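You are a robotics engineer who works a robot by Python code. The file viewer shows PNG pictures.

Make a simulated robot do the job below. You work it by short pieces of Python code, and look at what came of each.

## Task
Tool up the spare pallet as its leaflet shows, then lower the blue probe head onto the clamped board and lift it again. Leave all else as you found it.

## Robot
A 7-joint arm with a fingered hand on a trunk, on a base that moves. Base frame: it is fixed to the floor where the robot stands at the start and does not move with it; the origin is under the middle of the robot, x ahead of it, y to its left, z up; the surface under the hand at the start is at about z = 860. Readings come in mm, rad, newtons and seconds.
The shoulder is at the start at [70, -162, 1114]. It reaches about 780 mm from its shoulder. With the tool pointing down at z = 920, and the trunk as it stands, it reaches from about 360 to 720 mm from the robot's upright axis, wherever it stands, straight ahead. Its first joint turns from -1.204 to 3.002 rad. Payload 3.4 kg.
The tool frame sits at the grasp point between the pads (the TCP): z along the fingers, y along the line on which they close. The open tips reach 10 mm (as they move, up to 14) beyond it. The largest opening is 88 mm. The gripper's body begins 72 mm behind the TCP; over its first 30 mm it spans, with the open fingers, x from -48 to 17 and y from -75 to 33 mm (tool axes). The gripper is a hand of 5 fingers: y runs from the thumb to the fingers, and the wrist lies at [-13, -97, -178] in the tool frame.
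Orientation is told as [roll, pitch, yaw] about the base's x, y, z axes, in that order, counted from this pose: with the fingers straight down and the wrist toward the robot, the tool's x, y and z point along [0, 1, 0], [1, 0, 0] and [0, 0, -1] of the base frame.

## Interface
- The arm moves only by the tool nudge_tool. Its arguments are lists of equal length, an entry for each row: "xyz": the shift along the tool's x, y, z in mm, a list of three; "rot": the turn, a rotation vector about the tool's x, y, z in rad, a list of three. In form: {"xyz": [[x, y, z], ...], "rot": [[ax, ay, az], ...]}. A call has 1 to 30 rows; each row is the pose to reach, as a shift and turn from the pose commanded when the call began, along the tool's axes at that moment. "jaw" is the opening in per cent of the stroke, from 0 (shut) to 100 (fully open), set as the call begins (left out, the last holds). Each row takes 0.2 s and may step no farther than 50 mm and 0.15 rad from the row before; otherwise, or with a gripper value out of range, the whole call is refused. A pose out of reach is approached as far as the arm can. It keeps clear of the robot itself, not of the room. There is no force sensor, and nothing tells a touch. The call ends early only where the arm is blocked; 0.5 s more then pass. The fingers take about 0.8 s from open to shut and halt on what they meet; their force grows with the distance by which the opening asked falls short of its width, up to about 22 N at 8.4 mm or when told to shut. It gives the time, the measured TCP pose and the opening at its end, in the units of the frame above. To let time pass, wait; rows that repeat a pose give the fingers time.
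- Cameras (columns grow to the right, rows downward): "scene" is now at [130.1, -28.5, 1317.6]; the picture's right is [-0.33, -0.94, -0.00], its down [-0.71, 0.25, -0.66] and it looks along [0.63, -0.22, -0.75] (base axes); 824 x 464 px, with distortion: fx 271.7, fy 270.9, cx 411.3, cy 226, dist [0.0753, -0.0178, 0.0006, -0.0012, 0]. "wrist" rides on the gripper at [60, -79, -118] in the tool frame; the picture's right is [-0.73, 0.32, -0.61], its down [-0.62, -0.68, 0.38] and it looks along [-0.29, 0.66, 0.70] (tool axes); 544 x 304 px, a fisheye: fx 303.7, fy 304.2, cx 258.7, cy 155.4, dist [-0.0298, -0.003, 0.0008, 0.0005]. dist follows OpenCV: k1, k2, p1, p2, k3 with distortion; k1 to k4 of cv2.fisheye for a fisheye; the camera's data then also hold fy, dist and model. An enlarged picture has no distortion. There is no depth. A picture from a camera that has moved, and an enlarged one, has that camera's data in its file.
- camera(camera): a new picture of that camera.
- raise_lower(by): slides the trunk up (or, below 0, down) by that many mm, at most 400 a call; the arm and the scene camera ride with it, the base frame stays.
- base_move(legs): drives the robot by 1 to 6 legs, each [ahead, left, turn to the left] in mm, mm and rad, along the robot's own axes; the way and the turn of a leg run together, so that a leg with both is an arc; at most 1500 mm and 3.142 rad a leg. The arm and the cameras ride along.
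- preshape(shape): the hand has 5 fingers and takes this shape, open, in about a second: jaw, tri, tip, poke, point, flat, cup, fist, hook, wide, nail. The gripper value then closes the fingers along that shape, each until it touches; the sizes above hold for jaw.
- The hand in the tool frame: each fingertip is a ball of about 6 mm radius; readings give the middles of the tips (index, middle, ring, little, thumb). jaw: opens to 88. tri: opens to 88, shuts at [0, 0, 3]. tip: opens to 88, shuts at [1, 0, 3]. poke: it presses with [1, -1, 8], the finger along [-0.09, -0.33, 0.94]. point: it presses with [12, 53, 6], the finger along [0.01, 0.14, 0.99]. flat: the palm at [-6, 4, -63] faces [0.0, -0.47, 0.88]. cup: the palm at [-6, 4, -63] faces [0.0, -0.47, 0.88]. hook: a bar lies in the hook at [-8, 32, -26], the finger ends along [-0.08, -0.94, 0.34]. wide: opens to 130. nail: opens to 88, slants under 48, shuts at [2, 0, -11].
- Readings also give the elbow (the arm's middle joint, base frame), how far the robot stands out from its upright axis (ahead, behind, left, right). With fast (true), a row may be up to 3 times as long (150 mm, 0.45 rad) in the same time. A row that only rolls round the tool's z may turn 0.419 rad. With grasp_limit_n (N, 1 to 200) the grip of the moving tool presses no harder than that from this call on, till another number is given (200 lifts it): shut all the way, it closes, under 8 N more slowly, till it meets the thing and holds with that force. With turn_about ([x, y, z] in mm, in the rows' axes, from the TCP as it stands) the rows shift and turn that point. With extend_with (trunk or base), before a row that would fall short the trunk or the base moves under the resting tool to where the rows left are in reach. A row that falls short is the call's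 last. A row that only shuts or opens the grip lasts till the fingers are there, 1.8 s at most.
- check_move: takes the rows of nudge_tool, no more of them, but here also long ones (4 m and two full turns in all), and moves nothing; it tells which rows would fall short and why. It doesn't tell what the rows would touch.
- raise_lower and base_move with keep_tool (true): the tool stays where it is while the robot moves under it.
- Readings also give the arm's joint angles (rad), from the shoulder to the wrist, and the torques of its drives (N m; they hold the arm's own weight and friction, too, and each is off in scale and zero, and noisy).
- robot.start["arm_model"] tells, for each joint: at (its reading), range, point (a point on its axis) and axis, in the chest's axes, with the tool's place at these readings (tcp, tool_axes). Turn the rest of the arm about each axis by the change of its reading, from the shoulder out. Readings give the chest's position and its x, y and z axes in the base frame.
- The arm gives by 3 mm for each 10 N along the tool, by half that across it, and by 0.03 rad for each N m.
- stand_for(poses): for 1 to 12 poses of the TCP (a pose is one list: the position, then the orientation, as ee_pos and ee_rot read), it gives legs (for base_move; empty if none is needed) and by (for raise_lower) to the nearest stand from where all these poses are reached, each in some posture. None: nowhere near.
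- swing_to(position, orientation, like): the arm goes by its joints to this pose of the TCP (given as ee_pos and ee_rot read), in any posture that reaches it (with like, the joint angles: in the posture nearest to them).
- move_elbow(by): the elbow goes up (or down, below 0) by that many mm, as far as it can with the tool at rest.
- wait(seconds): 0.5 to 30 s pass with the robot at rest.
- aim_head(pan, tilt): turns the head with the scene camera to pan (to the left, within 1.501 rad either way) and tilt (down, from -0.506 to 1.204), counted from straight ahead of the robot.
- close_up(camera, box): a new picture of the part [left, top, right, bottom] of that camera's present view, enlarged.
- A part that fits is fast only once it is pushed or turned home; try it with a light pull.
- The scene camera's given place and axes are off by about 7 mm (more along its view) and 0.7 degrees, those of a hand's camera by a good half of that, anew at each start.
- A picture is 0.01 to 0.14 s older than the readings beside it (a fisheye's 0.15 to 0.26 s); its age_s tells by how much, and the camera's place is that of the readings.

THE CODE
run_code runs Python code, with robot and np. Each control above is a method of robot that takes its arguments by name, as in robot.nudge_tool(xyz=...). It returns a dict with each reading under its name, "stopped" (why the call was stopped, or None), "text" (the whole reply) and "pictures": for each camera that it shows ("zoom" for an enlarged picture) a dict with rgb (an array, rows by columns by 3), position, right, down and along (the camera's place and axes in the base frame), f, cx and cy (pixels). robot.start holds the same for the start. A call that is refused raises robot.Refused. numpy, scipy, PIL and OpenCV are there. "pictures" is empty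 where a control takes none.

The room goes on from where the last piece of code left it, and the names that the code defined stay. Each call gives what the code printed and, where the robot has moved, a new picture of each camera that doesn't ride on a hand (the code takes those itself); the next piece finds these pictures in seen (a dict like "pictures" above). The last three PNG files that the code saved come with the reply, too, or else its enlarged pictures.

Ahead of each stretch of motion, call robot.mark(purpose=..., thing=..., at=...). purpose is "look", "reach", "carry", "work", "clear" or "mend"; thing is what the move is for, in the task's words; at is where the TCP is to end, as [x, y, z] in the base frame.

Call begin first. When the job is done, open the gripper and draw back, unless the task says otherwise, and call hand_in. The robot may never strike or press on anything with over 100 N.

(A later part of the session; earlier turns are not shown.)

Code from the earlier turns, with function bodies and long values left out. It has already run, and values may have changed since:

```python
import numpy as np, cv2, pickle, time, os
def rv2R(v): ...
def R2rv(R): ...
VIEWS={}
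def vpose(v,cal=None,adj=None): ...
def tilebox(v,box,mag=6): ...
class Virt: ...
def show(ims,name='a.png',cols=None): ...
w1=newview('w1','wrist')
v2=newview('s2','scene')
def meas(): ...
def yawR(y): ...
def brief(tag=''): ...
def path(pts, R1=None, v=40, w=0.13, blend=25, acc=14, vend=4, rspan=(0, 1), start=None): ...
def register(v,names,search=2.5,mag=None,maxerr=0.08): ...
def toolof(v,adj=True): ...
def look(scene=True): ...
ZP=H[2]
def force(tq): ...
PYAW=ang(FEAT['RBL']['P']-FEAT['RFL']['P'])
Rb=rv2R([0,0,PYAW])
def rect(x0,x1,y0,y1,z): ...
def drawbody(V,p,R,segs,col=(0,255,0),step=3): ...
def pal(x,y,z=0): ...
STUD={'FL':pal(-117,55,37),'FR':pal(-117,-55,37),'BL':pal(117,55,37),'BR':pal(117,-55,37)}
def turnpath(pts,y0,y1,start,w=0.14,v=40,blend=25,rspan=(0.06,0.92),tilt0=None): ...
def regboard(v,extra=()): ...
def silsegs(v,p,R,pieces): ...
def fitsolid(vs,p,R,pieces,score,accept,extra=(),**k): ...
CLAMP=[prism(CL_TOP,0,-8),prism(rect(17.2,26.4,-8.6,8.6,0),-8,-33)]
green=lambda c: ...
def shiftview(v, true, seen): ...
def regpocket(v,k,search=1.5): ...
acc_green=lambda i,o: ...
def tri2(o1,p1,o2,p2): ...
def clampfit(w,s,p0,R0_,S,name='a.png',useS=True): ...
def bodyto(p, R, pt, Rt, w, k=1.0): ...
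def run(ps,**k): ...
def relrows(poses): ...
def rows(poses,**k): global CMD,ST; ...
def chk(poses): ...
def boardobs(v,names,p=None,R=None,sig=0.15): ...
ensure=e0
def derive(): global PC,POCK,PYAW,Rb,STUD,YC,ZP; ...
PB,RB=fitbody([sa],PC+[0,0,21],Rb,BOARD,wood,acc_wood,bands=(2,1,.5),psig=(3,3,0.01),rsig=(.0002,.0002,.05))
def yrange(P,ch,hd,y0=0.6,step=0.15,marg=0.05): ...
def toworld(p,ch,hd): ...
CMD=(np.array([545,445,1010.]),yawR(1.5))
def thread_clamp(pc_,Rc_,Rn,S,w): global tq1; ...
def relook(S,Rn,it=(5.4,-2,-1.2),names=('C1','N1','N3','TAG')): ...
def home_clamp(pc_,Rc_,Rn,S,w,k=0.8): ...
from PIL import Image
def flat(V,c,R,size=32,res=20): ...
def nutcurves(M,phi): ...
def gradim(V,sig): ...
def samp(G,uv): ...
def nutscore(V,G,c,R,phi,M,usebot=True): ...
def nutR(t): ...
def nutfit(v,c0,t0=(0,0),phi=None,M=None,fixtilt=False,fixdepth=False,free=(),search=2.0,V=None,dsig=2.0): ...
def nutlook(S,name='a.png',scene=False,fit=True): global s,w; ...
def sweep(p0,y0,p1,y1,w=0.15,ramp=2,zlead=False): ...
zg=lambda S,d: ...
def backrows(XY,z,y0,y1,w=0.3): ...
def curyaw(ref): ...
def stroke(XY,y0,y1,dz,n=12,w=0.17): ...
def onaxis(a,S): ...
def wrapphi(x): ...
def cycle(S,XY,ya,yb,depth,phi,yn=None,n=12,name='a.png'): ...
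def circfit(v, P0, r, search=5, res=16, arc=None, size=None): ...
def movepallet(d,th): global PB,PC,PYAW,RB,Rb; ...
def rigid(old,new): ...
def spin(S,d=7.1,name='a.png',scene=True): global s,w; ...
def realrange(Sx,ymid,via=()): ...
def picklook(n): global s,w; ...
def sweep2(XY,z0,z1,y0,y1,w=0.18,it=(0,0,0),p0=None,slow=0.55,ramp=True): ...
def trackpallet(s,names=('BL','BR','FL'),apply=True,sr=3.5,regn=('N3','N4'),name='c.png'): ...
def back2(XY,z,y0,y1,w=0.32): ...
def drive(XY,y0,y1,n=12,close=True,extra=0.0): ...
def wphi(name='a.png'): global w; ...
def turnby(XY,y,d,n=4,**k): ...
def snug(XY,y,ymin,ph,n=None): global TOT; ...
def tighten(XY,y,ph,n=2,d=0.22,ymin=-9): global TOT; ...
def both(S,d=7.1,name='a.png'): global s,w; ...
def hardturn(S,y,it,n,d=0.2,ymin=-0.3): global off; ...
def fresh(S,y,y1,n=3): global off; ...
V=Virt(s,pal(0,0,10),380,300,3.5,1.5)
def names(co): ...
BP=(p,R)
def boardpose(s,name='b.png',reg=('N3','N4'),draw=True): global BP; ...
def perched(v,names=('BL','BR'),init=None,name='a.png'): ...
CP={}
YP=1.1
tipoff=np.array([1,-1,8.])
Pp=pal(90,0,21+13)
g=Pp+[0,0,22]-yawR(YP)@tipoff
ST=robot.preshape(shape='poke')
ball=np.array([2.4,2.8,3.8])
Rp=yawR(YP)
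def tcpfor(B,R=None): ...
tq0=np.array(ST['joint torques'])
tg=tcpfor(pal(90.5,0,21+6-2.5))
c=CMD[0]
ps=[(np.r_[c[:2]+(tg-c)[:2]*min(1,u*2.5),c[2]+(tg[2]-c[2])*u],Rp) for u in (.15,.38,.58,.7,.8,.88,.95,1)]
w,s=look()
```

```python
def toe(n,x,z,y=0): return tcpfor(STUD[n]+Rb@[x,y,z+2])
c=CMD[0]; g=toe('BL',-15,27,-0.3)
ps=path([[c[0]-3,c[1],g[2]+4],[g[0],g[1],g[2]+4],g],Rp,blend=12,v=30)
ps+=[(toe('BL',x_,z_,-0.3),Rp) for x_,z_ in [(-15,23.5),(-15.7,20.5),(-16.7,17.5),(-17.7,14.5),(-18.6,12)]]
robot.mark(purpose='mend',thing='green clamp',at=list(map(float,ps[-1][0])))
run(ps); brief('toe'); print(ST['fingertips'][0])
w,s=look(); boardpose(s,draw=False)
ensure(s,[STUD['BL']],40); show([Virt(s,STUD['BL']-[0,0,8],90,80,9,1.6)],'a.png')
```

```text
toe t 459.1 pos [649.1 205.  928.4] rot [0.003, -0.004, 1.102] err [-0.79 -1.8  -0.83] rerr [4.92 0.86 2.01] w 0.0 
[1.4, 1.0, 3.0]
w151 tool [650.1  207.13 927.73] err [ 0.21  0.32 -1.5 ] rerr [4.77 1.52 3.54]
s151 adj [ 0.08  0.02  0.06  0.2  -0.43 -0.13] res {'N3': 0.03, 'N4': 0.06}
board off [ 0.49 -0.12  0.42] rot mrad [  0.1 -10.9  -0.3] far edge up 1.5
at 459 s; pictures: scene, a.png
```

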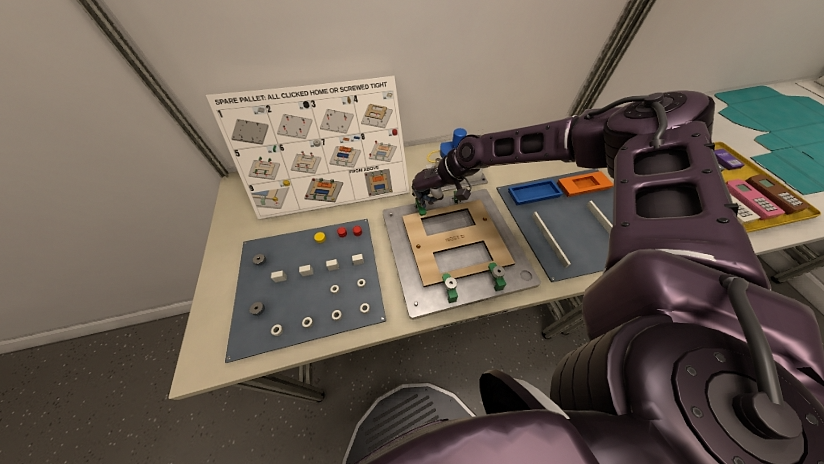

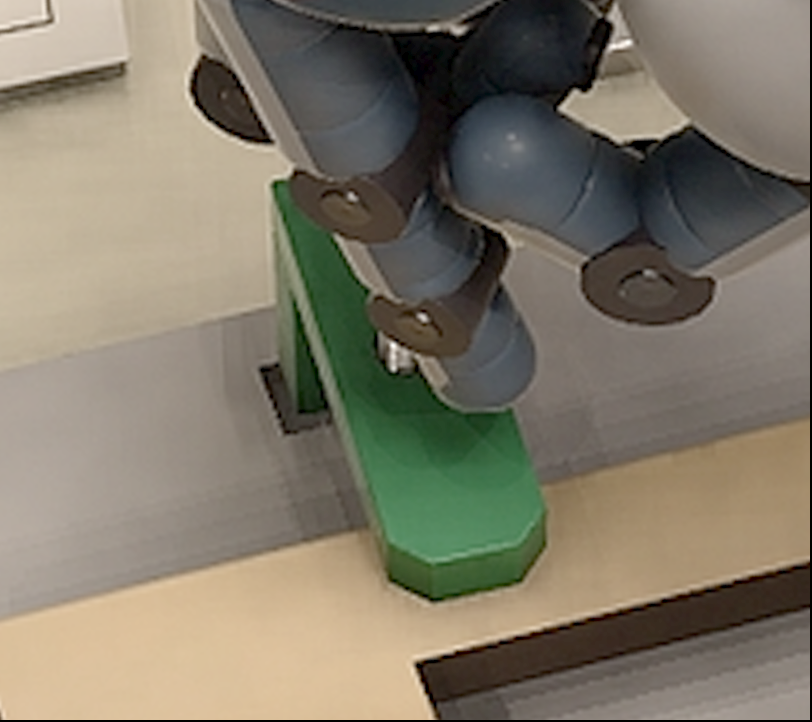

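```python
def clamppose(v,n,init=None,draw=True):
    Sx=STUD[n]; ensure(v,[Sx-[0,0,14]],38); Rn=rv2R([0,0,PYAW+(np.pi if n[0]=='F' else 0)])
    pa,Ra=init or (Sx+[0,0,-6],Rn)
    pa,Ra,sg=fitsolid([v],pa,Ra,CLAMP,green,acc_green,bands=(5,3,2,1.2,.6,.5),offsig=0.01,rsig=0.15,psig=1.0,quiet=True)
    o=vpose(v)[0]; hb=pa+Ra@[0,0,-4]; d=(hb-o)/np.linalg.norm(hb-o); k=((Sx-hb)[:2]@d[:2])/(d[:2]@d[:2]); pb=pa+k*d
    print(n,'top over pallet %.1f'%(pb[2]-ZP),'hole off',(Rn.T@(pb-Sx))[:2],'rot',R2rv(Rn.T@Ra).round(3),'heel',Rn.T@(pb+Ra@[21.8,0,-33]-Sx)-[21.8,0,-37],'toe under %.1f'%((pb+Ra@[-27,0,-8])[2]-ZP))
    V=Virt(v,Sx-[0,0,14],70,70,9,1.6); drawbody(V,pa,Ra,silsegs(v,pa,Ra,CLAMP),step=2); V.poly(Sx+np.array(rect(16.7,27.5,-9.5,9.5,-37))@Rn.T,(0,255,255)); return pb,Ra,V
pa,Ra,V=clamppose(s,'BL'); show([V],'a.png')
```

```text
Traceback (most recent call last):
  File "code190", line 8, in <module>
    pa,Ra,V=clamppose(s,'BL'); show([V],'a.png')
            ~~~~~~~~~^^^^^^^^
  File "code190", line 4, in clamppose
    pa,Ra,sg=fitsolid([v],pa,Ra,CLAMP,green,acc_green,bands=(5,3,2,1.2,.6,.5),offsig=0.01,rsig=0.15,psig=1.0,quiet=True)
             ~~~~~~~~^^^^^^^^^^^^^^^^^^^^^^^^^^^^^^^^^^^^^^^^^^^^^^^^^^^^^^^^^^^^^^^^^^^^^^^^^^^^^^^^^^^^^^^^^^^^^^^^^^^
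TypeError: fitbody() got multiple values for keyword argument 'quiet'
at 459 s; pictures: none, as the robot has not moved
```

```python
def clamppose(v,n,init=None,draw=True):
    Sx=STUD[n]; ensure(v,[Sx-[0,0,14]],38); Rn=rv2R([0,0,PYAW+(np.pi if n[0]=='F' else 0)])
    pa,Ra=init or (Sx+[0,0,-6],Rn)
    pa,Ra,sg=fitsolid([v],pa,Ra,CLAMP,green,acc_green,bands=(5,3,2,1.2,.6,.5),offsig=0.01,rsig=0.15,psig=1.0)
    o=vpose(v)[0]; hb=pa+Ra@[0,0,-4]; d=(hb-o)/np.linalg.norm(hb-o); k=((Sx-hb)[:2]@d[:2])/(d[:2]@d[:2]); pb=pa+k*d
    print(n,'top over pallet %.1f'%(pb[2]-ZP),'hole off',(Rn.T@(pb-Sx))[:2],'rot',R2rv(Rn.T@Ra).round(3),'heel',Rn.T@(pb+Ra@[21.8,0,-33]-Sx)-[21.8,0,-37],'toe under %.1f'%((pb+Ra@[-27,0,-8])[2]-ZP))
    V=Virt(v,Sx-[0,0,14],70,70,9,1.6); drawbody(V,pa,Ra,silsegs(v,pa,Ra,CLAMP),step=2); V.poly(Sx+np.array(rect(16.7,27.5,-9.5,9.5,-37))@Rn.T,(0,255,255)); return pb,Ra,V
pa,Ra,V=clamppose(s,'BL'); show([V],'a.png')
```

```text
body [669.39 211.66 904.98] rot mrad [-166.73 -155.5    30.41] sd [ 0.67  0.25  0.85 16.33 78.03  9.21] n [59] med 0.10 off []
BL top over pallet 33.7 hole off [-0.69  0.33] rot [-0.17 -0.15 -0.04] heel [ 3.82 -5.97  4.86] toe under 21.8
at 459 s; pictures: a.png
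```

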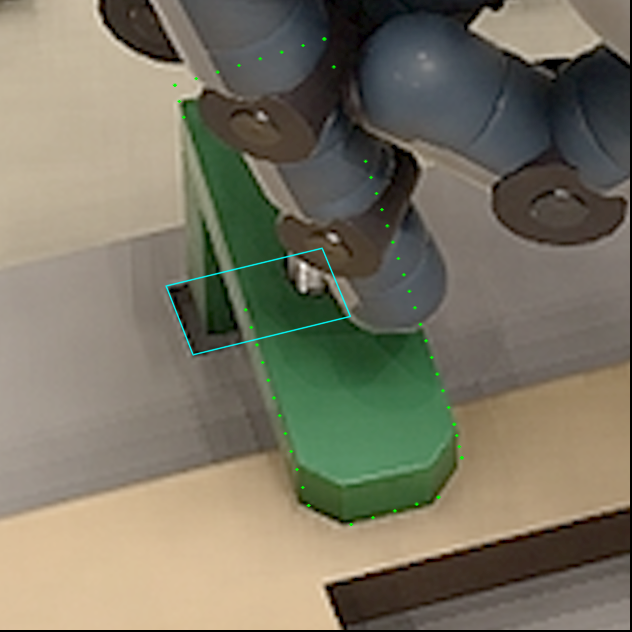

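```python
c=CMD[0]; g=toe('BR',-13,28,0.8)
ps=path([[c[0],c[1]-4,g[2]+4],[g[0],g[1],g[2]+4],g],Rp,blend=12,v=35)
ps+=[(toe('BR',x_,z_,0.8),Rp) for x_,z_ in [(-13,25),(-13.8,22.5),(-14.8,20),(-15.8,17.5),(-16.8,15),(-17.8,12.5)]]
robot.mark(purpose='mend',thing='green clamp',at=list(map(float,ps[-1][0])))
run(ps); brief('toe'); print(ST['fingertips'][0])
w,s=look(); boardpose(s,draw=False)
pa,Ra,V=clamppose(s,'BL'); pb,Rb_,V2=clamppose(s,'BR'); show([V,V2],'a.png')
Image.fromarray(w['pic']['rgb']).resize((1088,608)).save('w.png')
```

```text
toe t 462.0 pos [658.5  98.  929.5] rot [0.003, -0.004, 1.102] err [ 0.14 -0.21 -0.23] rerr [4.92 0.86 2.01] w 0.0 
[1.9, 0.3, 2.3]
w152 tool [658.29  97.38 930.07] err [-0.07 -0.84  0.34] rerr [4.53 2.03 2.2 ]
s152 adj [ 0.08  0.02  0.07  0.19 -0.44 -0.16] res {'N3': 0.05, 'N4': 0.08}
board off [ 0.38 -0.11  0.48] rot mrad [ 0.2 -9.8  0.1] far edge up 1.4
body [668.21 212.37 904.58] rot mrad [-181.18  -18.08   35.64] sd [ 0.61  0.17  0.77 11.87  7.35  3.06] n [84] med 0.05 off []
BL top over pallet 31.1 hole off [-0.08  0.57] rot [-0.18 -0.01 -0.04] heel [ 0.18 -6.13 -1.01] toe under 22.9
body [675.93 100.78 906.2 ] rot mrad [ 95.74 266.23 151.14] sd [ 0.93  0.56  0.85 45.08 44.34 35.06] n [15] med 0.09 off []
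BR top over pallet 31.9 hole off [ 0.43 -1.47] rot [0.1  0.26 0.08] heel [-9.06  3.64 -5.36] toe under 31.1
at 462 s; pictures: scene, a.png, w.png
```

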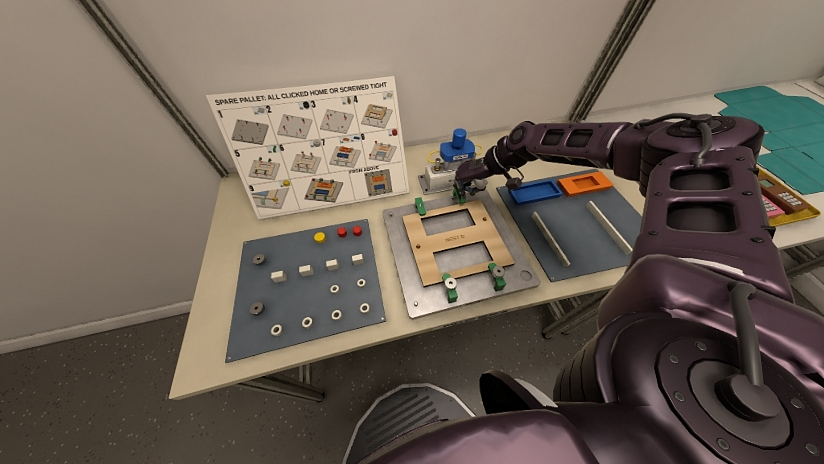

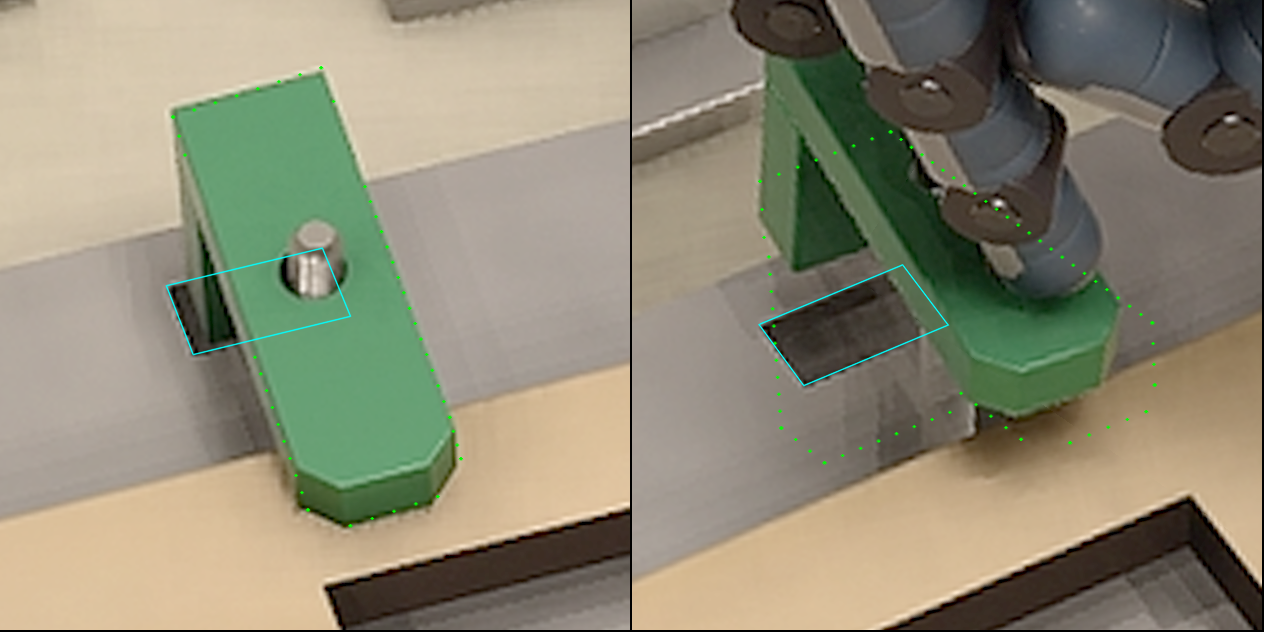

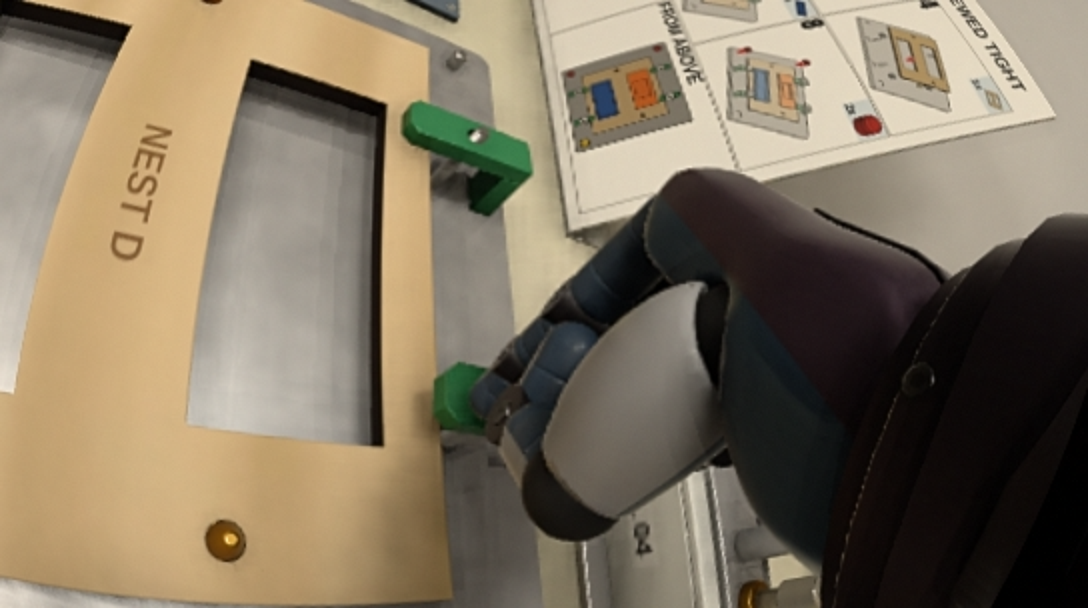

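```python
c=CMD[0]
ps=[(c+[0,0,z_],Rp) for z_ in (1,2,3.5,6,11,18)]
robot.mark(purpose='mend',thing='green clamp',at=list(map(float,ps[-1][0])))
run(ps); brief('off')
w,s=look(); register(s,['N3','N4'])
pb,Rb_,V2=clamppose(s,'BR'); ensure(w,[STUD['BR']-[0,0,15]],35,3); show([V2,Virt(w,STUD['BR']-[0,0,15],70,70,9,1.6)],'a.png')
```

```text
off t 463.7 pos [658.7  98.5 947.7] rot [0.003, -0.002, 1.102] err [ 0.34  0.29 -0.03] rerr [3.14 1.77 2.  ] w 0.0 
w153 tool [658.67  98.85 947.92] err [0.31 0.63 0.19] rerr [3.21 0.84 3.61]
s153 adj [ 0.09  0.02  0.07  0.2  -0.48 -0.15] res {'N3': 0.03, 'N4': 0.06}
body [679.88 100.96 910.91] rot mrad [-23.67 395.95  57.77] sd [ 0.82  0.43  0.73  7.67 21.2  18.34] n [51] med 0.09 off []
BR top over pallet 40.1 hole off [1.55 0.03] rot [-0.01  0.4  -0.01] heel [-12.89  -0.49   1.26] toe under 43.2
at 464 s; pictures: scene, a.png
```

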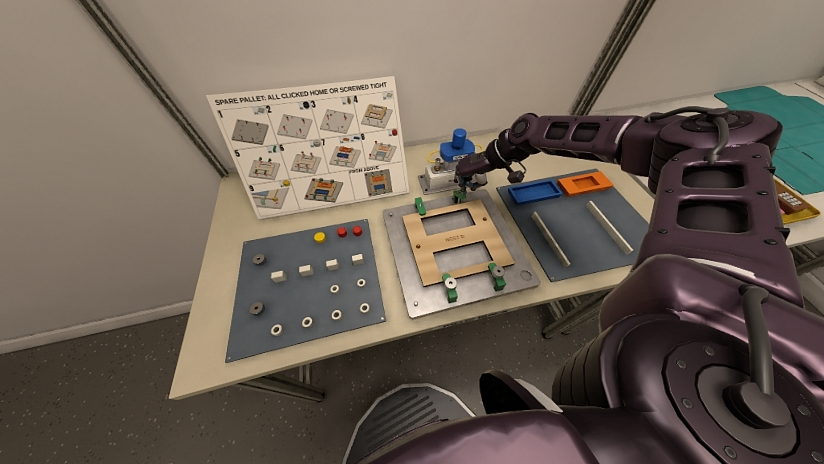

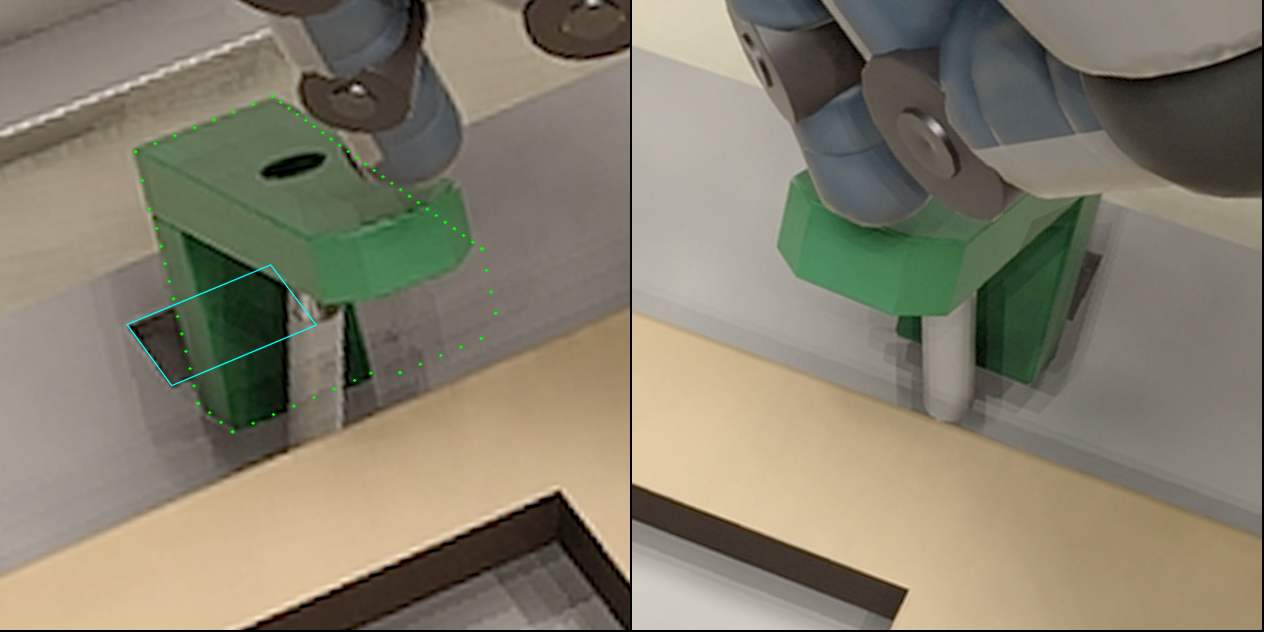

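```python
Cq=np.array([780,110,940.])
VP=[Virt(VIEWS['s132'],Cq,230,220,4.5,1.3),Virt(v2,Cq,230,220,3,1.3),Virt(w1,Cq,230,220,3,1.3)]
def tripix(Vs,uvs):
    A=np.zeros((3,3));B=np.zeros(3);L=[]
    for V,uv in zip(Vs,uvs):
        if uv is None: continue
        q=V.plane(np.array(uv,float),800.)[0]; d=(q-V.o)/np.linalg.norm(q-V.o); M=np.eye(3)-np.outer(d,d); A+=M;B+=M@V.o;L.append((M,V.o))
    X=np.linalg.solve(A,B); return X,[round(float(np.linalg.norm(M@(X-o))),2) for M,o in L]
PT={}
for n,uv in dict(knob=[(612,133),(399,63),(420,66)],bFL=[(499,427),(347,258),(310,249)],bFR=[(821,343),(537,210),(554,238)],bFLb=[(500,497),(347,310),(310,306)],bBL=[(401,279),(257,191),(295,179)],bBR=[(711,200),(457,142),(511,169)],sFL=[(322,720),(236,484),(184,450)],sFR=[(961,535),(621,354),(654,426)],pL=[(388,482),(263,323),(257,304)],pR=[None,None,None]).items():
    if uv[0] is None: continue
    X,e=tripix(VP,uv); PT[n]=X; print(n,X.round(1),e)
# better fit of the back-right clamp from both views
pa,Ra=STUD['BR']+[5,0,5],rv2R([0,0,PYAW])@rv2R([0,.6,0])
pa,Ra,sg=fitsolid([s],pa,Ra,CLAMP,green,acc_green,bands=(4,2.5,1.2,.6,.5),offsig=0.01,rsig=0.1,psig=0.7)
print(Rb.T@(pa-STUD['BR']),R2rv(Rb.T@Ra),[(pa+Ra@[xx,0,-33])[2]-ZP for xx in (17.2,26.4)])
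Vs=[]
for v in (s,w):
    V=Virt(v,STUD['BR']-[0,0,10],70,70,9,1.6); drawbody(V,pa,Ra,silsegs(v,pa,Ra,CLAMP),step=2); V.circ(pa,3.75,(255,255,0),Ra,18); Vs.append(V)
show(Vs,'a.png')
```

```text
knob [ 785.7   86.7 1028.9] [0.36, 0.14, 0.33]
bFL [757.2 122.4 981.2] [0.09, 0.29, 0.29]
bFR [763.8  45.8 977.6] [0.07, 1.71, 1.75]
bFLb [756.8 122.5 962.1] [0.02, 0.18, 0.18]
bBL [813.  124.9 980.8] [0.36, 0.24, 0.21]
bBR [808.4  51.6 984.8] [2.29, 2.12, 0.56]
sFL [755.9 164.4 910.5] [0.16, 0.24, 0.08]
sFR [765.8   5.3 907.2] [0.47, 0.31, 0.76]
pL [783.8 138.8 949. ] [0.23, 0.13, 0.18]
body [681.29 102.08 915.81] rot mrad [  2.96 568.15  25.49] sd [0.43 0.22 0.51 4.77 2.47 5.39] n [66] med 0.08 off []
[ 5.96 -0.6   4.38] [ 0.02  0.57 -0.04] [np.float64(4.306462981703589), np.float64(-0.6429509632264399)]
at 464 s; pictures: a.png
```

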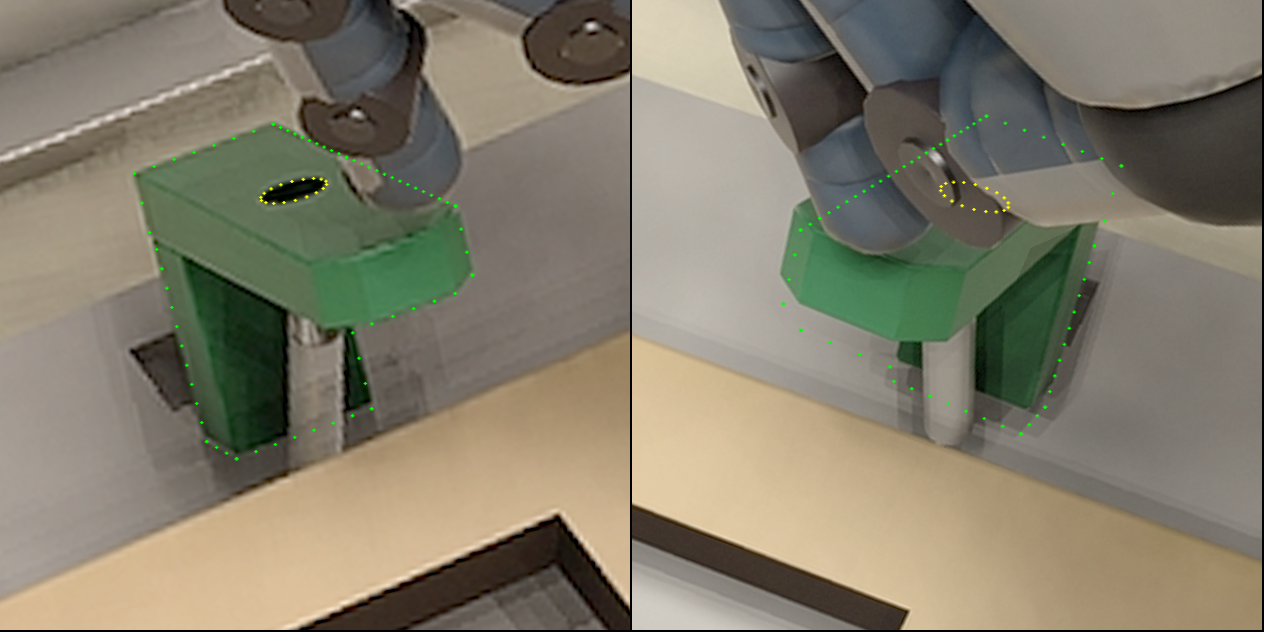

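```python
Sx=STUD['BR']; pa=Sx+Rb@[4.8,-0.2,5.4]; YC=PYAW+np.pi/2
Q=pa+Ra@[3,0,-4]; Rg=rv2R(Rb@[0,0.23,0])@yawR(YC); g=Q-Rg@[0,0,3]
hov=g+[-4,0,40]; Rh=rv2R(Rb@[0,0.12,0])@yawR(YC-0.05)
ps=path([hov],Rh,v=12)
ps2=[(hov+(g-hov)*u,rv2R(R2rv(Rg@Rh.T)*min(1,u*1.3))@Rh) for u in (.05,.15,.35,.58,.78,.92,1)]
t=chk(ps+ps2); print(t,g)
if t.startswith('every'):
    robot.mark(purpose='mend',thing='green clamp',at=list(map(float,g)))
    rows(ps); ST=robot.preshape(shape='tri'); print(ST['fingertips'])
    rows(ps2,jaw=38); brief('astride'); print(ST['fingertips'])
    w,s=look(); register(s,['N3','N4']); ensure(s,[Sx],45); ensure(w,[Sx],30,3)
    show([Virt(v,Sx,80,70,8,1.6) for v in (s,w)],'a.png')
```

```text
would fall short: row 9, 10, 11, 12, 13, 14 (row 9: joint 5, 6 at its end (1 is at the shoulder); short by 4.0 mm and 0.017 rad; no clear posture reaches the last pose from here; it does with the base 100.0 mm ahead and 0.0 to the left; it does with the tool turned by [0.035, -0.524, 0.0] rad about the base axes; with extend_with the robot looks for a place from which the rows are in reach)
fingertips at the last pose, as now bent (base frame): [[679.0, 102.0, 912.0], [697.0, 101.0, 951.0], [713.0, 99.0, 954.0], [724.0, 97.0, 958.0], [684.0, 100.0, 948.0]] [681.16 102.5  914.76]
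at 464 s; pictures: scene
```

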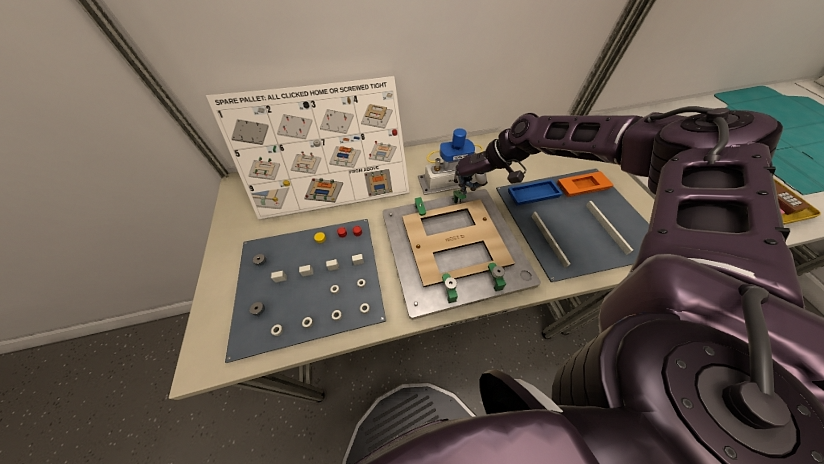

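```python
ps=[(toe('BR',x_,z_,0.8),Rp) for x_,z_ in [(-13,28),(-9.5,25),(-9.5,22),(-12,19.8),(-15,17.8),(-18,16),(-21,14.3),(-23.5,13),(-25.3,12)]]
robot.mark(purpose='mend',thing='green clamp',at=list(map(float,ps[-1][0])))
run(ps); brief('toe'); print(ST['fingertips'][0])
w,s=look(); register(s,['N3','N4']); Sx=STUD['BR']; ensure(s,[Sx-[0,0,10]],45); ensure(w,[Sx-[0,0,10]],30,3)
Vs=[Virt(v,Sx-[0,0,12],80,70,8,1.6) for v in (s,w)]
for V in Vs: V.poly(Sx+np.array(rect(16.7,27.5,-9.5,9.5,-37))@Rb.T,(0,255,255))
show(Vs,'a.png')
```

```text
toe t 465.8 pos [650.8  97.6 928.6] rot [0.003, -0.002, 1.102] err [-0.08 -0.08 -0.63] rerr [3.14 1.77 2.  ] w 0.0 
[1.9, 0.3, 2.3]
w154 tool [651.29  97.36 927.83] err [ 0.41 -0.32 -1.4 ] rerr [2.55 1.54 1.34]
s154 adj [ 0.08  0.01  0.07  0.18 -0.46 -0.17] res {'N3': 0.04, 'N4': 0.07}
at 466 s; pictures: scene, a.png
```

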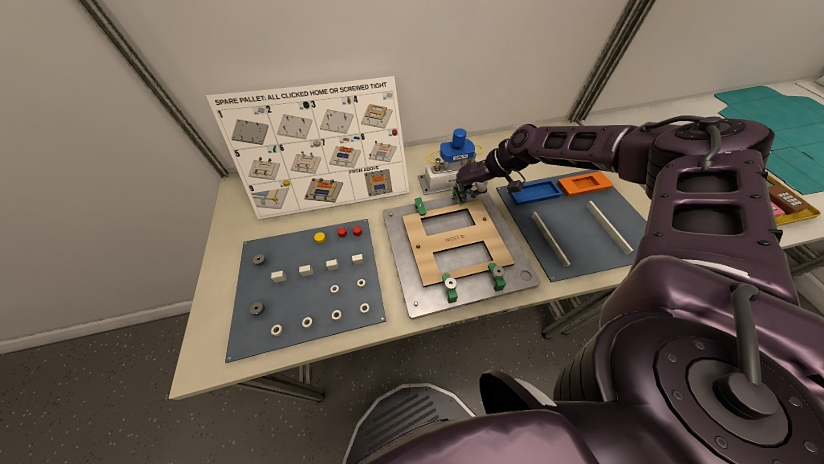

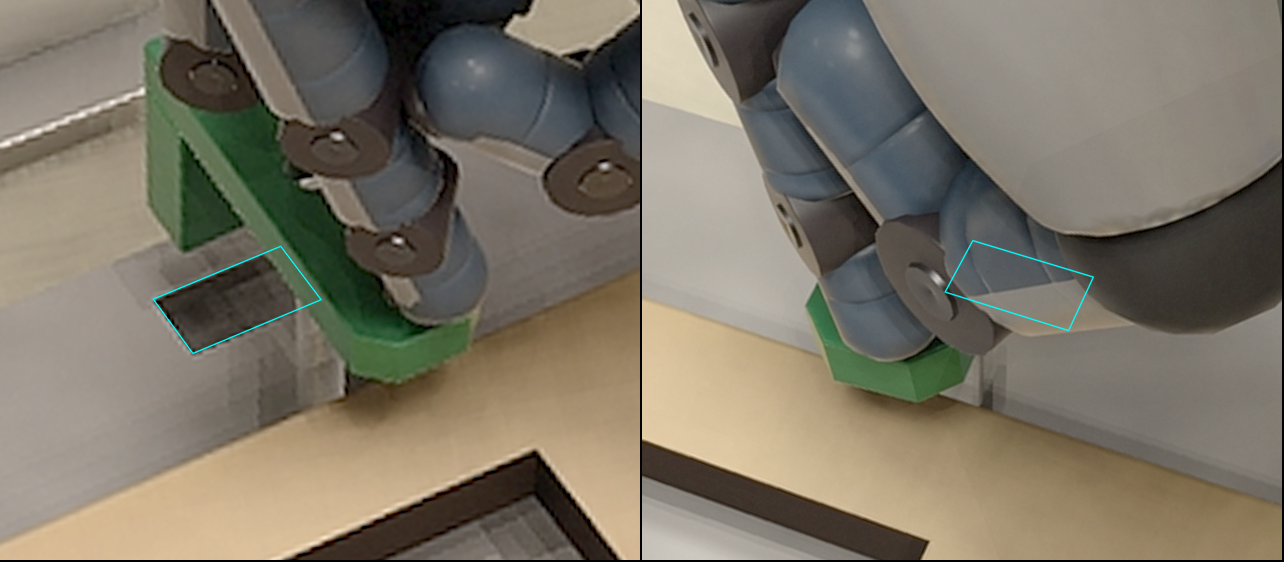

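```python
ensure(w,[Sx+[-25,0,0]],15,5); tilebox(w,[0,20,300,300],mag=3.5); regboard(w)
pa,Ra=Sx+Rb@[1.5,0,7.5],rv2R([0,0,PYAW])@rv2R([0,-.08,0])
pa,Ra,sg=fitsolid([s],pa,Ra,CLAMP,green,acc_green,bands=(3,2,1.2,.6,.5),offsig=0.01,rsig=0.08,psig=0.7)
print(Rb.T@(pa-Sx),R2rv(Rb.T@Ra),Ra.T@(Sx-pa))
Vs=[]
for v in (s,w):
    V=Virt(v,Sx-[0,0,4],70,60,10,1.6); drawbody(V,pa,Ra,silsegs(v,pa,Ra,CLAMP),step=2); V.circ(pa,3.75,(255,255,0),Ra,18); V.circ(Sx,2,(255,0,0),N=12); Vs.append(V)
show(Vs,'a.png')
```

```text
w154 board adj [-0.36 -0.22 -0.19 -1.07  6.26 -0.03] 194
body [677.33 102.13 919.13] rot mrad [-18.61 -95.89  81.12] sd [0.42 0.21 0.53 6.67 4.05 3.78] n [58] med 0.06 off []
[ 2.01 -0.26  7.7 ] [-0.02 -0.1   0.01] [-2.73  0.45 -7.47]
at 466 s; pictures: a.png
```

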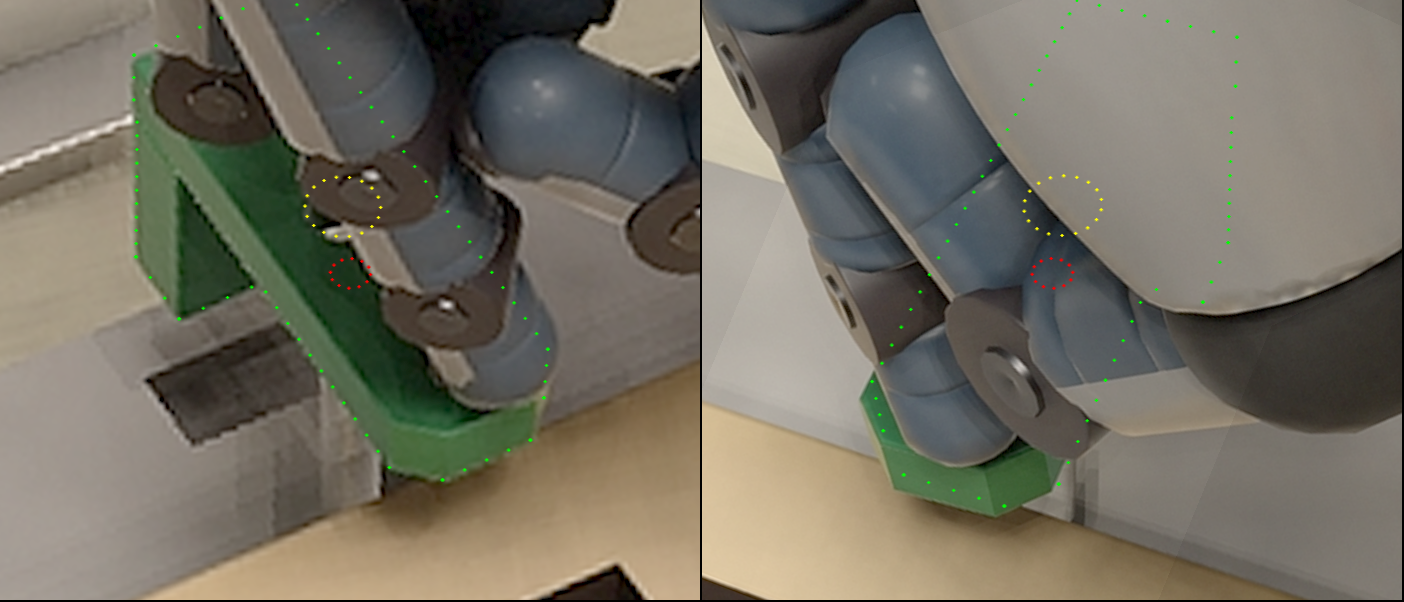

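```python
pa,Ra=Sx+Rb@[5.5,-0.3,4.8],rv2R([0,0,PYAW])@rv2R([0.0,.57,-0.03])
Rg=yawR(YC-0.02); Q=pa+Ra@[6.5,0,-4]; g=Q-Rg@[1,0,3]
ps=[(toe('BR',x_,z_,0.8),Rp) for x_,z_ in [(-24,14),(-21.5,17.5),(-18.5,22),(-15,27)]]
hov=g+[-6,0,42]; Rh=yawR(YC-0.12)
ps+=path([hov],Rh,v=14,start=ps[-1])
ps2=[(hov+(g-hov)*u,rv2R(R2rv(Rg@Rh.T)*min(1,u*1.4))@Rh) for u in (.05,.15,.35,.58,.78,.92,1)]
t=chk(ps+ps2); print(t,g)
if t.startswith('every'):
    robot.mark(purpose='mend',thing='green clamp',at=list(map(float,g)))
    rows(ps); ST=robot.preshape(shape='tip'); print(ST['fingertips'])
    w,s=look(); register(s,['N3','N4']); ensure(s,[Sx-[0,0,8]],45)
    p2,R2,sg=fitsolid([s],pa,Ra,CLAMP,green,acc_green,bands=(4,2.5,1.2,.6,.5),offsig=0.01,rsig=0.1,psig=0.7); print(Rb.T@(p2-Sx),R2rv(Rb.T@R2))
    V=Virt(s,Sx,80,80,8,1.6); drawbody(V,p2,R2,silsegs(s,p2,R2,CLAMP),step=2); show([V],'a.png')
```

```text
every row is in reach
fingertips at the last pose, as now bent (base frame): [[683.0, 102.0, 909.0], [692.0, 100.0, 951.0], [706.0, 97.0, 958.0], [716.0, 96.0, 964.0], [680.0, 99.0, 946.0]] [685.12 102.48 912.35]
[[0.3, 49.3, 1.8], [-6.8, -3.7, -38.4], [-21.9, -5.1, -46.4], [-31.7, -6.9, -52.4], [0.2, -48.6, 2.0]]
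w155 tool [679.91 102.4  952.93] err [ 0.79 -0.07 -1.42] rerr [ 3.5   1.44 -3.53]
s155 adj [ 0.07  0.03  0.07  0.22 -0.42 -0.15] res {'N3': 0.06, 'N4': 0.08}
body [681.61 102.23 915.64] rot mrad [ -8.93 567.54  65.42] sd [0.43 0.22 0.51 3.74 2.23 4.36] n [108] med 0.06 off []
[ 6.29 -0.47  4.21] [ 0.01  0.57 -0.  ]
at 470 s; pictures: scene, a.png
```

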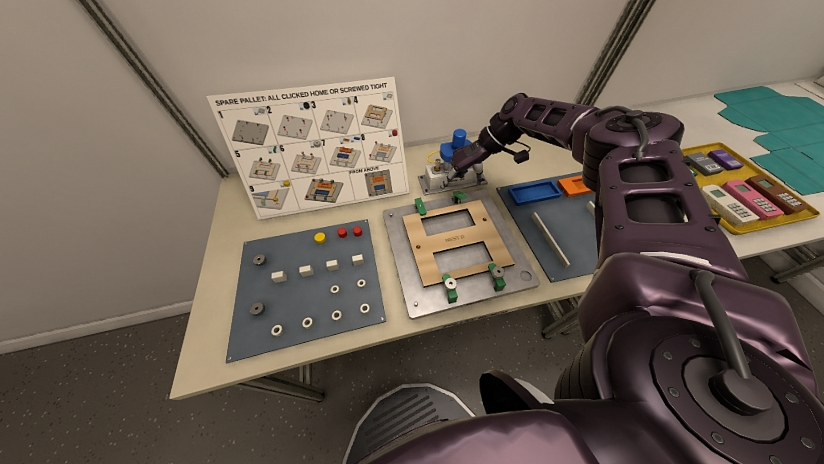

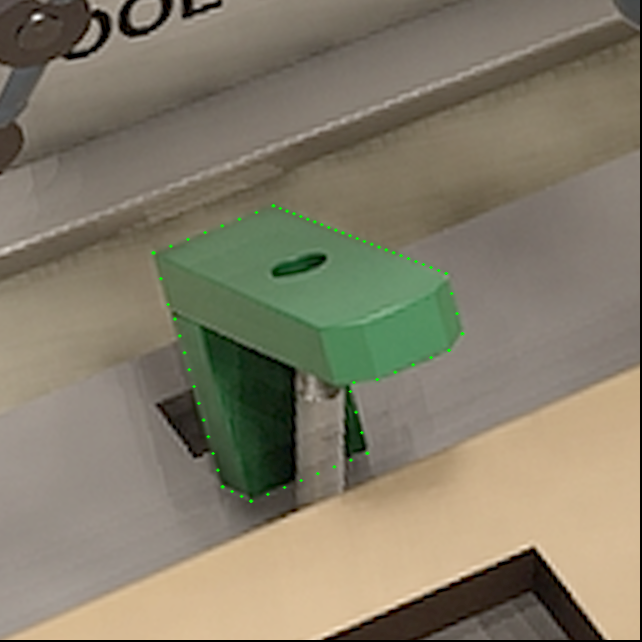

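```python
Rg=yawR(YC); ps2=[(hov+(g-hov)*u,rv2R(R2rv(Rg@Rh.T)*min(1,u*1.4))@Rh) for u in (.05,.15,.35,.58,.78,.92,1)]
run(ps2,jaw=36); brief('astride'); print(ST['fingertips'])
w,s=look(); ensure(s,[Sx],45); ensure(w,[Sx],30,3); pt,Rt=toolof(w)
Vs=[Virt(v,Sx,80,70,8,1.6) for v in (s,w)]
f=np.array(ST['fingertips']); print('tips in clamp',[Ra.T@((pt+meas()[0])/2+Rt@f[i]-pa) for i in (0,4)])
show(Vs,'a.png')
```

```text
astride t 471.5 pos [686.5 102.7 911.3] rot [0.002, -0.003, 1.643] err [ 1.38  0.22 -1.05] rerr [2.85 2.21 1.67] w 30.7 
[[-0.2, 21.5, 3.9], [-8.2, -3.4, -39.1], [-21.3, -5.6, -45.8], [-31.7, -6.9, -52.4], [-0.2, -22.8, 3.0]]
w156 tool [687.81 102.43 911.94] err [ 2.68 -0.05 -0.41] rerr [ 2.14 -0.12  1.03]
tips in clamp [array([ 9.45, 21.53, -3.78]), array([ 10.31, -22.76,  -2.71])]
at 471 s; pictures: scene, a.png
```

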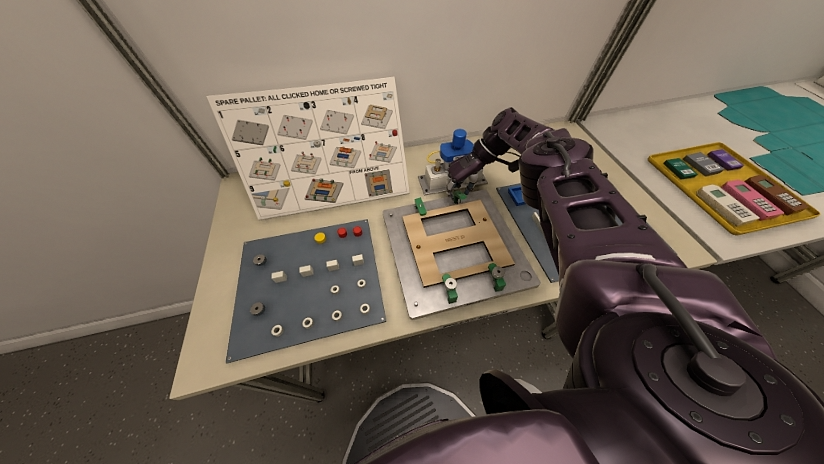

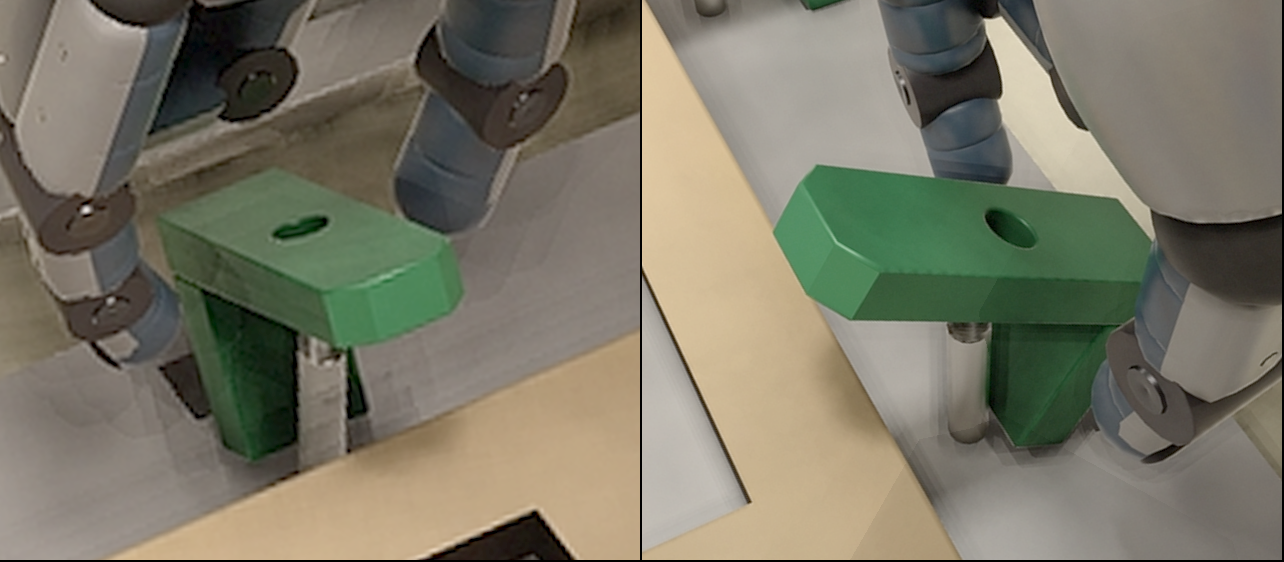

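```python
rows([(CMD[0]+[-1.5,0,-0.3],CMD[1])]); rows([CMD],jaw=0,grasp_limit_n=10); brief('pinch'); print(ST['fingertips'])
def clamp2(n,p0,R0_,name='a.png'):
    global w,s
    w,s=look(); tilebox(w,[0,20,300,300],mag=3.5); regboard(w); register(s,['N3','N4'])
    p,R,Rn=clampfit(w,s,p0,R0_,STUD[n],name); print('top over pallet %.1f'%(p[2]-ZP)); return p,R,Rn
pc_,Rc_,Rn=clamp2('BR',pa,Ra)
```

```text
pinch t 474.2 pos [683.2 101.7 911.8] rot [0.0, -0.003, 1.643] err [-0.42 -0.78 -0.25] rerr [2.99 0.21 1.67] w 11.9 
[[1.3, 12.3, 4.6], [-6.7, -2.7, -49.3], [-21.4, -4.9, -54.3], [-31.1, -4.5, -58.7], [0.3, -12.6, 3.1]]
w157 tool [684.81 102.39 912.04] err [ 1.18 -0.08 -0.02] rerr [ 1.93 -0.37 -1.01]
w157 board adj [-0.02 -0.36 -2.08 -1.01  5.25 -0.59] 196
s157 adj [ 0.08  0.03  0.07  0.25 -0.45 -0.15] res {'N3': 0.06, 'N4': 0.07}
body [680.94 103.78 913.48] rot mrad [-53.92 546.05  44.58] sd [0.1  0.26 0.31 4.87 3.03 9.23] n [103] med 0.03 off [-0. -0.  0.]
body [682.43 101.32 915.38] rot mrad [-54.18 548.76  51.7 ] sd [0.8  0.39 0.93 4.16 1.93 6.22] n [101, 68] med 0.06 off [-1.54  2.21 -1.59]
miss 1.42 [-3.33 -2.31] angle 56 wrist alone [ 0.5  2.  -3.2]
rot err [-73.49 546.45 -17.04] hole bottom - stud top [ 0.98 -0.99 -1.56] heel [-15.22  -3.42   2.65] in tool [ 3.8   0.17 -7.08]
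top over pallet 42.2
at 474 s; pictures: scene, a.png
```

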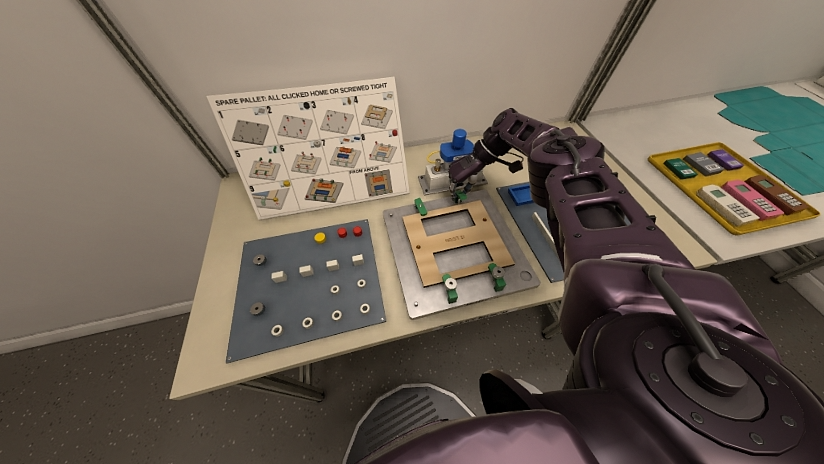

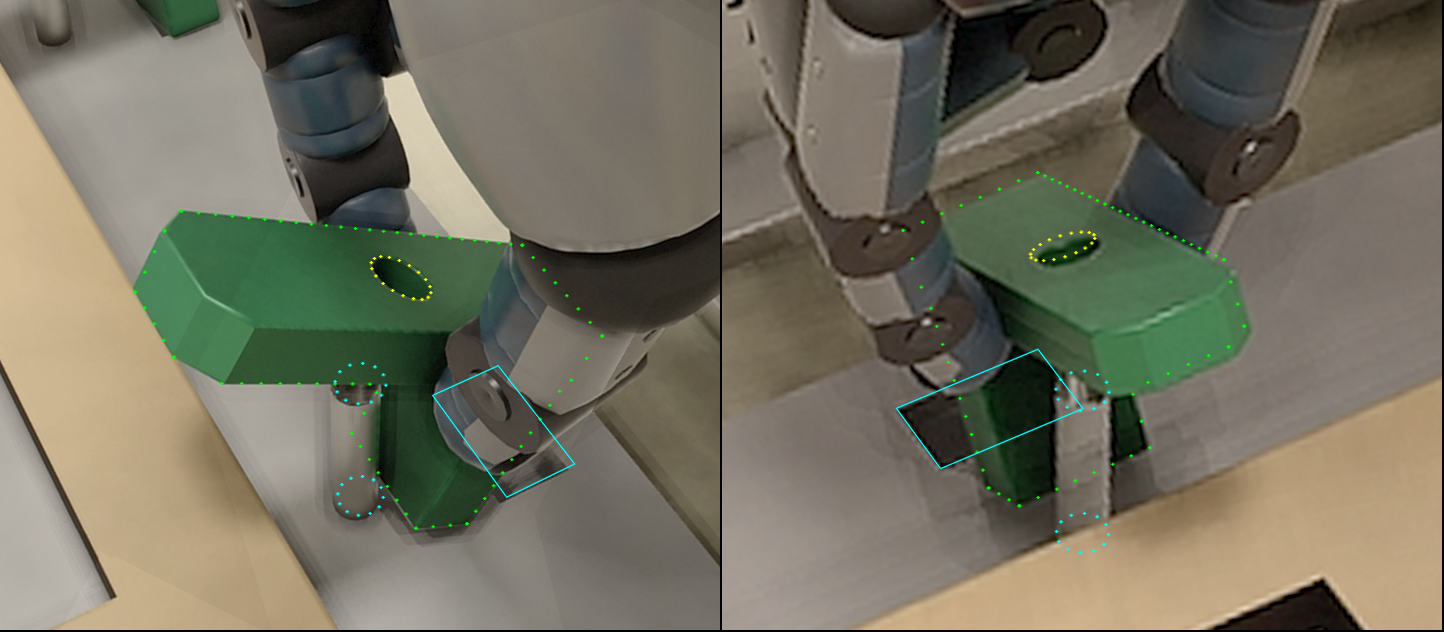

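```python
_regboard=regboard
def regboard(v,extra=()):
    # register on the board where it was last measured to be
    global PB,RB
    k=(PB,RB); PB,RB=BP
    try: _regboard(v)
    finally: PB,RB=k
def bodypath(p,R,pt_,Rt_,piv,us,w,dzs=None):
    a=(toolof(w)[0]+meas()[0])/2; rv=R2rv(Rt_@R.T); h0=p+R@piv; h1=pt_+Rt_@piv; out=[]
    for i,u in enumerate(us):
        Q=rv2R(rv*u); h=h0+(h1-h0)*min(1,u*1.6); out.append((CMD[0]+(h+Q@(a-h0)-a),Q@CMD[1]))
    return out
pc_=pc_+[0.2,0.6,-0.2]
ps=bodypath(pc_,Rc_,Sx+[0,0,8-1.0],Rn,np.array([0,0,-8.]),[.1,.28,.5,.72,.9,1],w)
print(chk(ps)); tq1=np.array(ST['joint torques'])
run(ps); brief('level'); print(ST['fingertips'])
pc_,Rc_,Rn=clamp2('BR',Sx+[0,0,7],Rn)
```

```text
every row is in reach
fingertips at the last pose, as now bent (base frame): [[681.0, 115.0, 912.0], [662.0, 97.0, 961.0], [671.0, 95.0, 973.0], [678.0, 95.0, 981.0], [684.0, 90.0, 913.0]]
level t 475.7 pos [681.2 103.1 915.9] rot [-0.552, -0.03, 1.664] err [ 0.33  0.33 -0.51] rerr [ 1.62 -1.15 -2.9 ] w 11.1 
[[1.3, 12.3, 4.6], [-6.7, -2.7, -49.3], [-21.1, -3.8, -55.4], [-30.8, -5.5, -59.2], [-1.9, -14.0, 2.5]]
w158 tool [682.74 102.11 916.9 ] err [ 1.88 -0.66  0.49] rerr [ 1.72 -3.36 -1.57]
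w158 board adj [-2.42  0.89 -1.23 -1.67  1.52  0.66] 111
s158 adj [ 0.08  0.03  0.07  0.22 -0.44 -0.12] res {'N3': 0.03, 'N4': 0.05}
body [675.76 104.59 916.68] rot mrad [-19.94 -37.49  99.17] sd [0.22 0.3  0.21 7.02 2.34 4.58] n [112] med 0.04 off [-0. -0.  0.]
body [674.2  102.13 916.79] rot mrad [-19.3  -36.77 100.02] sd [0.86 0.47 1.1  6.95 2.27 4.39] n [111, 37] med 0.05 off [ 1.49  2.34 -0.03]
miss 0.49 [-3.2  -1.43] angle 58 wrist alone [ 2.26  2.09 -1.32]
rot err [-17.99 -37.41  29.5 ] hole bottom - stud top [-1.51  0.1  -1.42] heel [-0.63  0.32 11.39] in tool [ 4.3   0.24 -5.75]
top over pallet 43.6
at 476 s; pictures: scene, a.png
```

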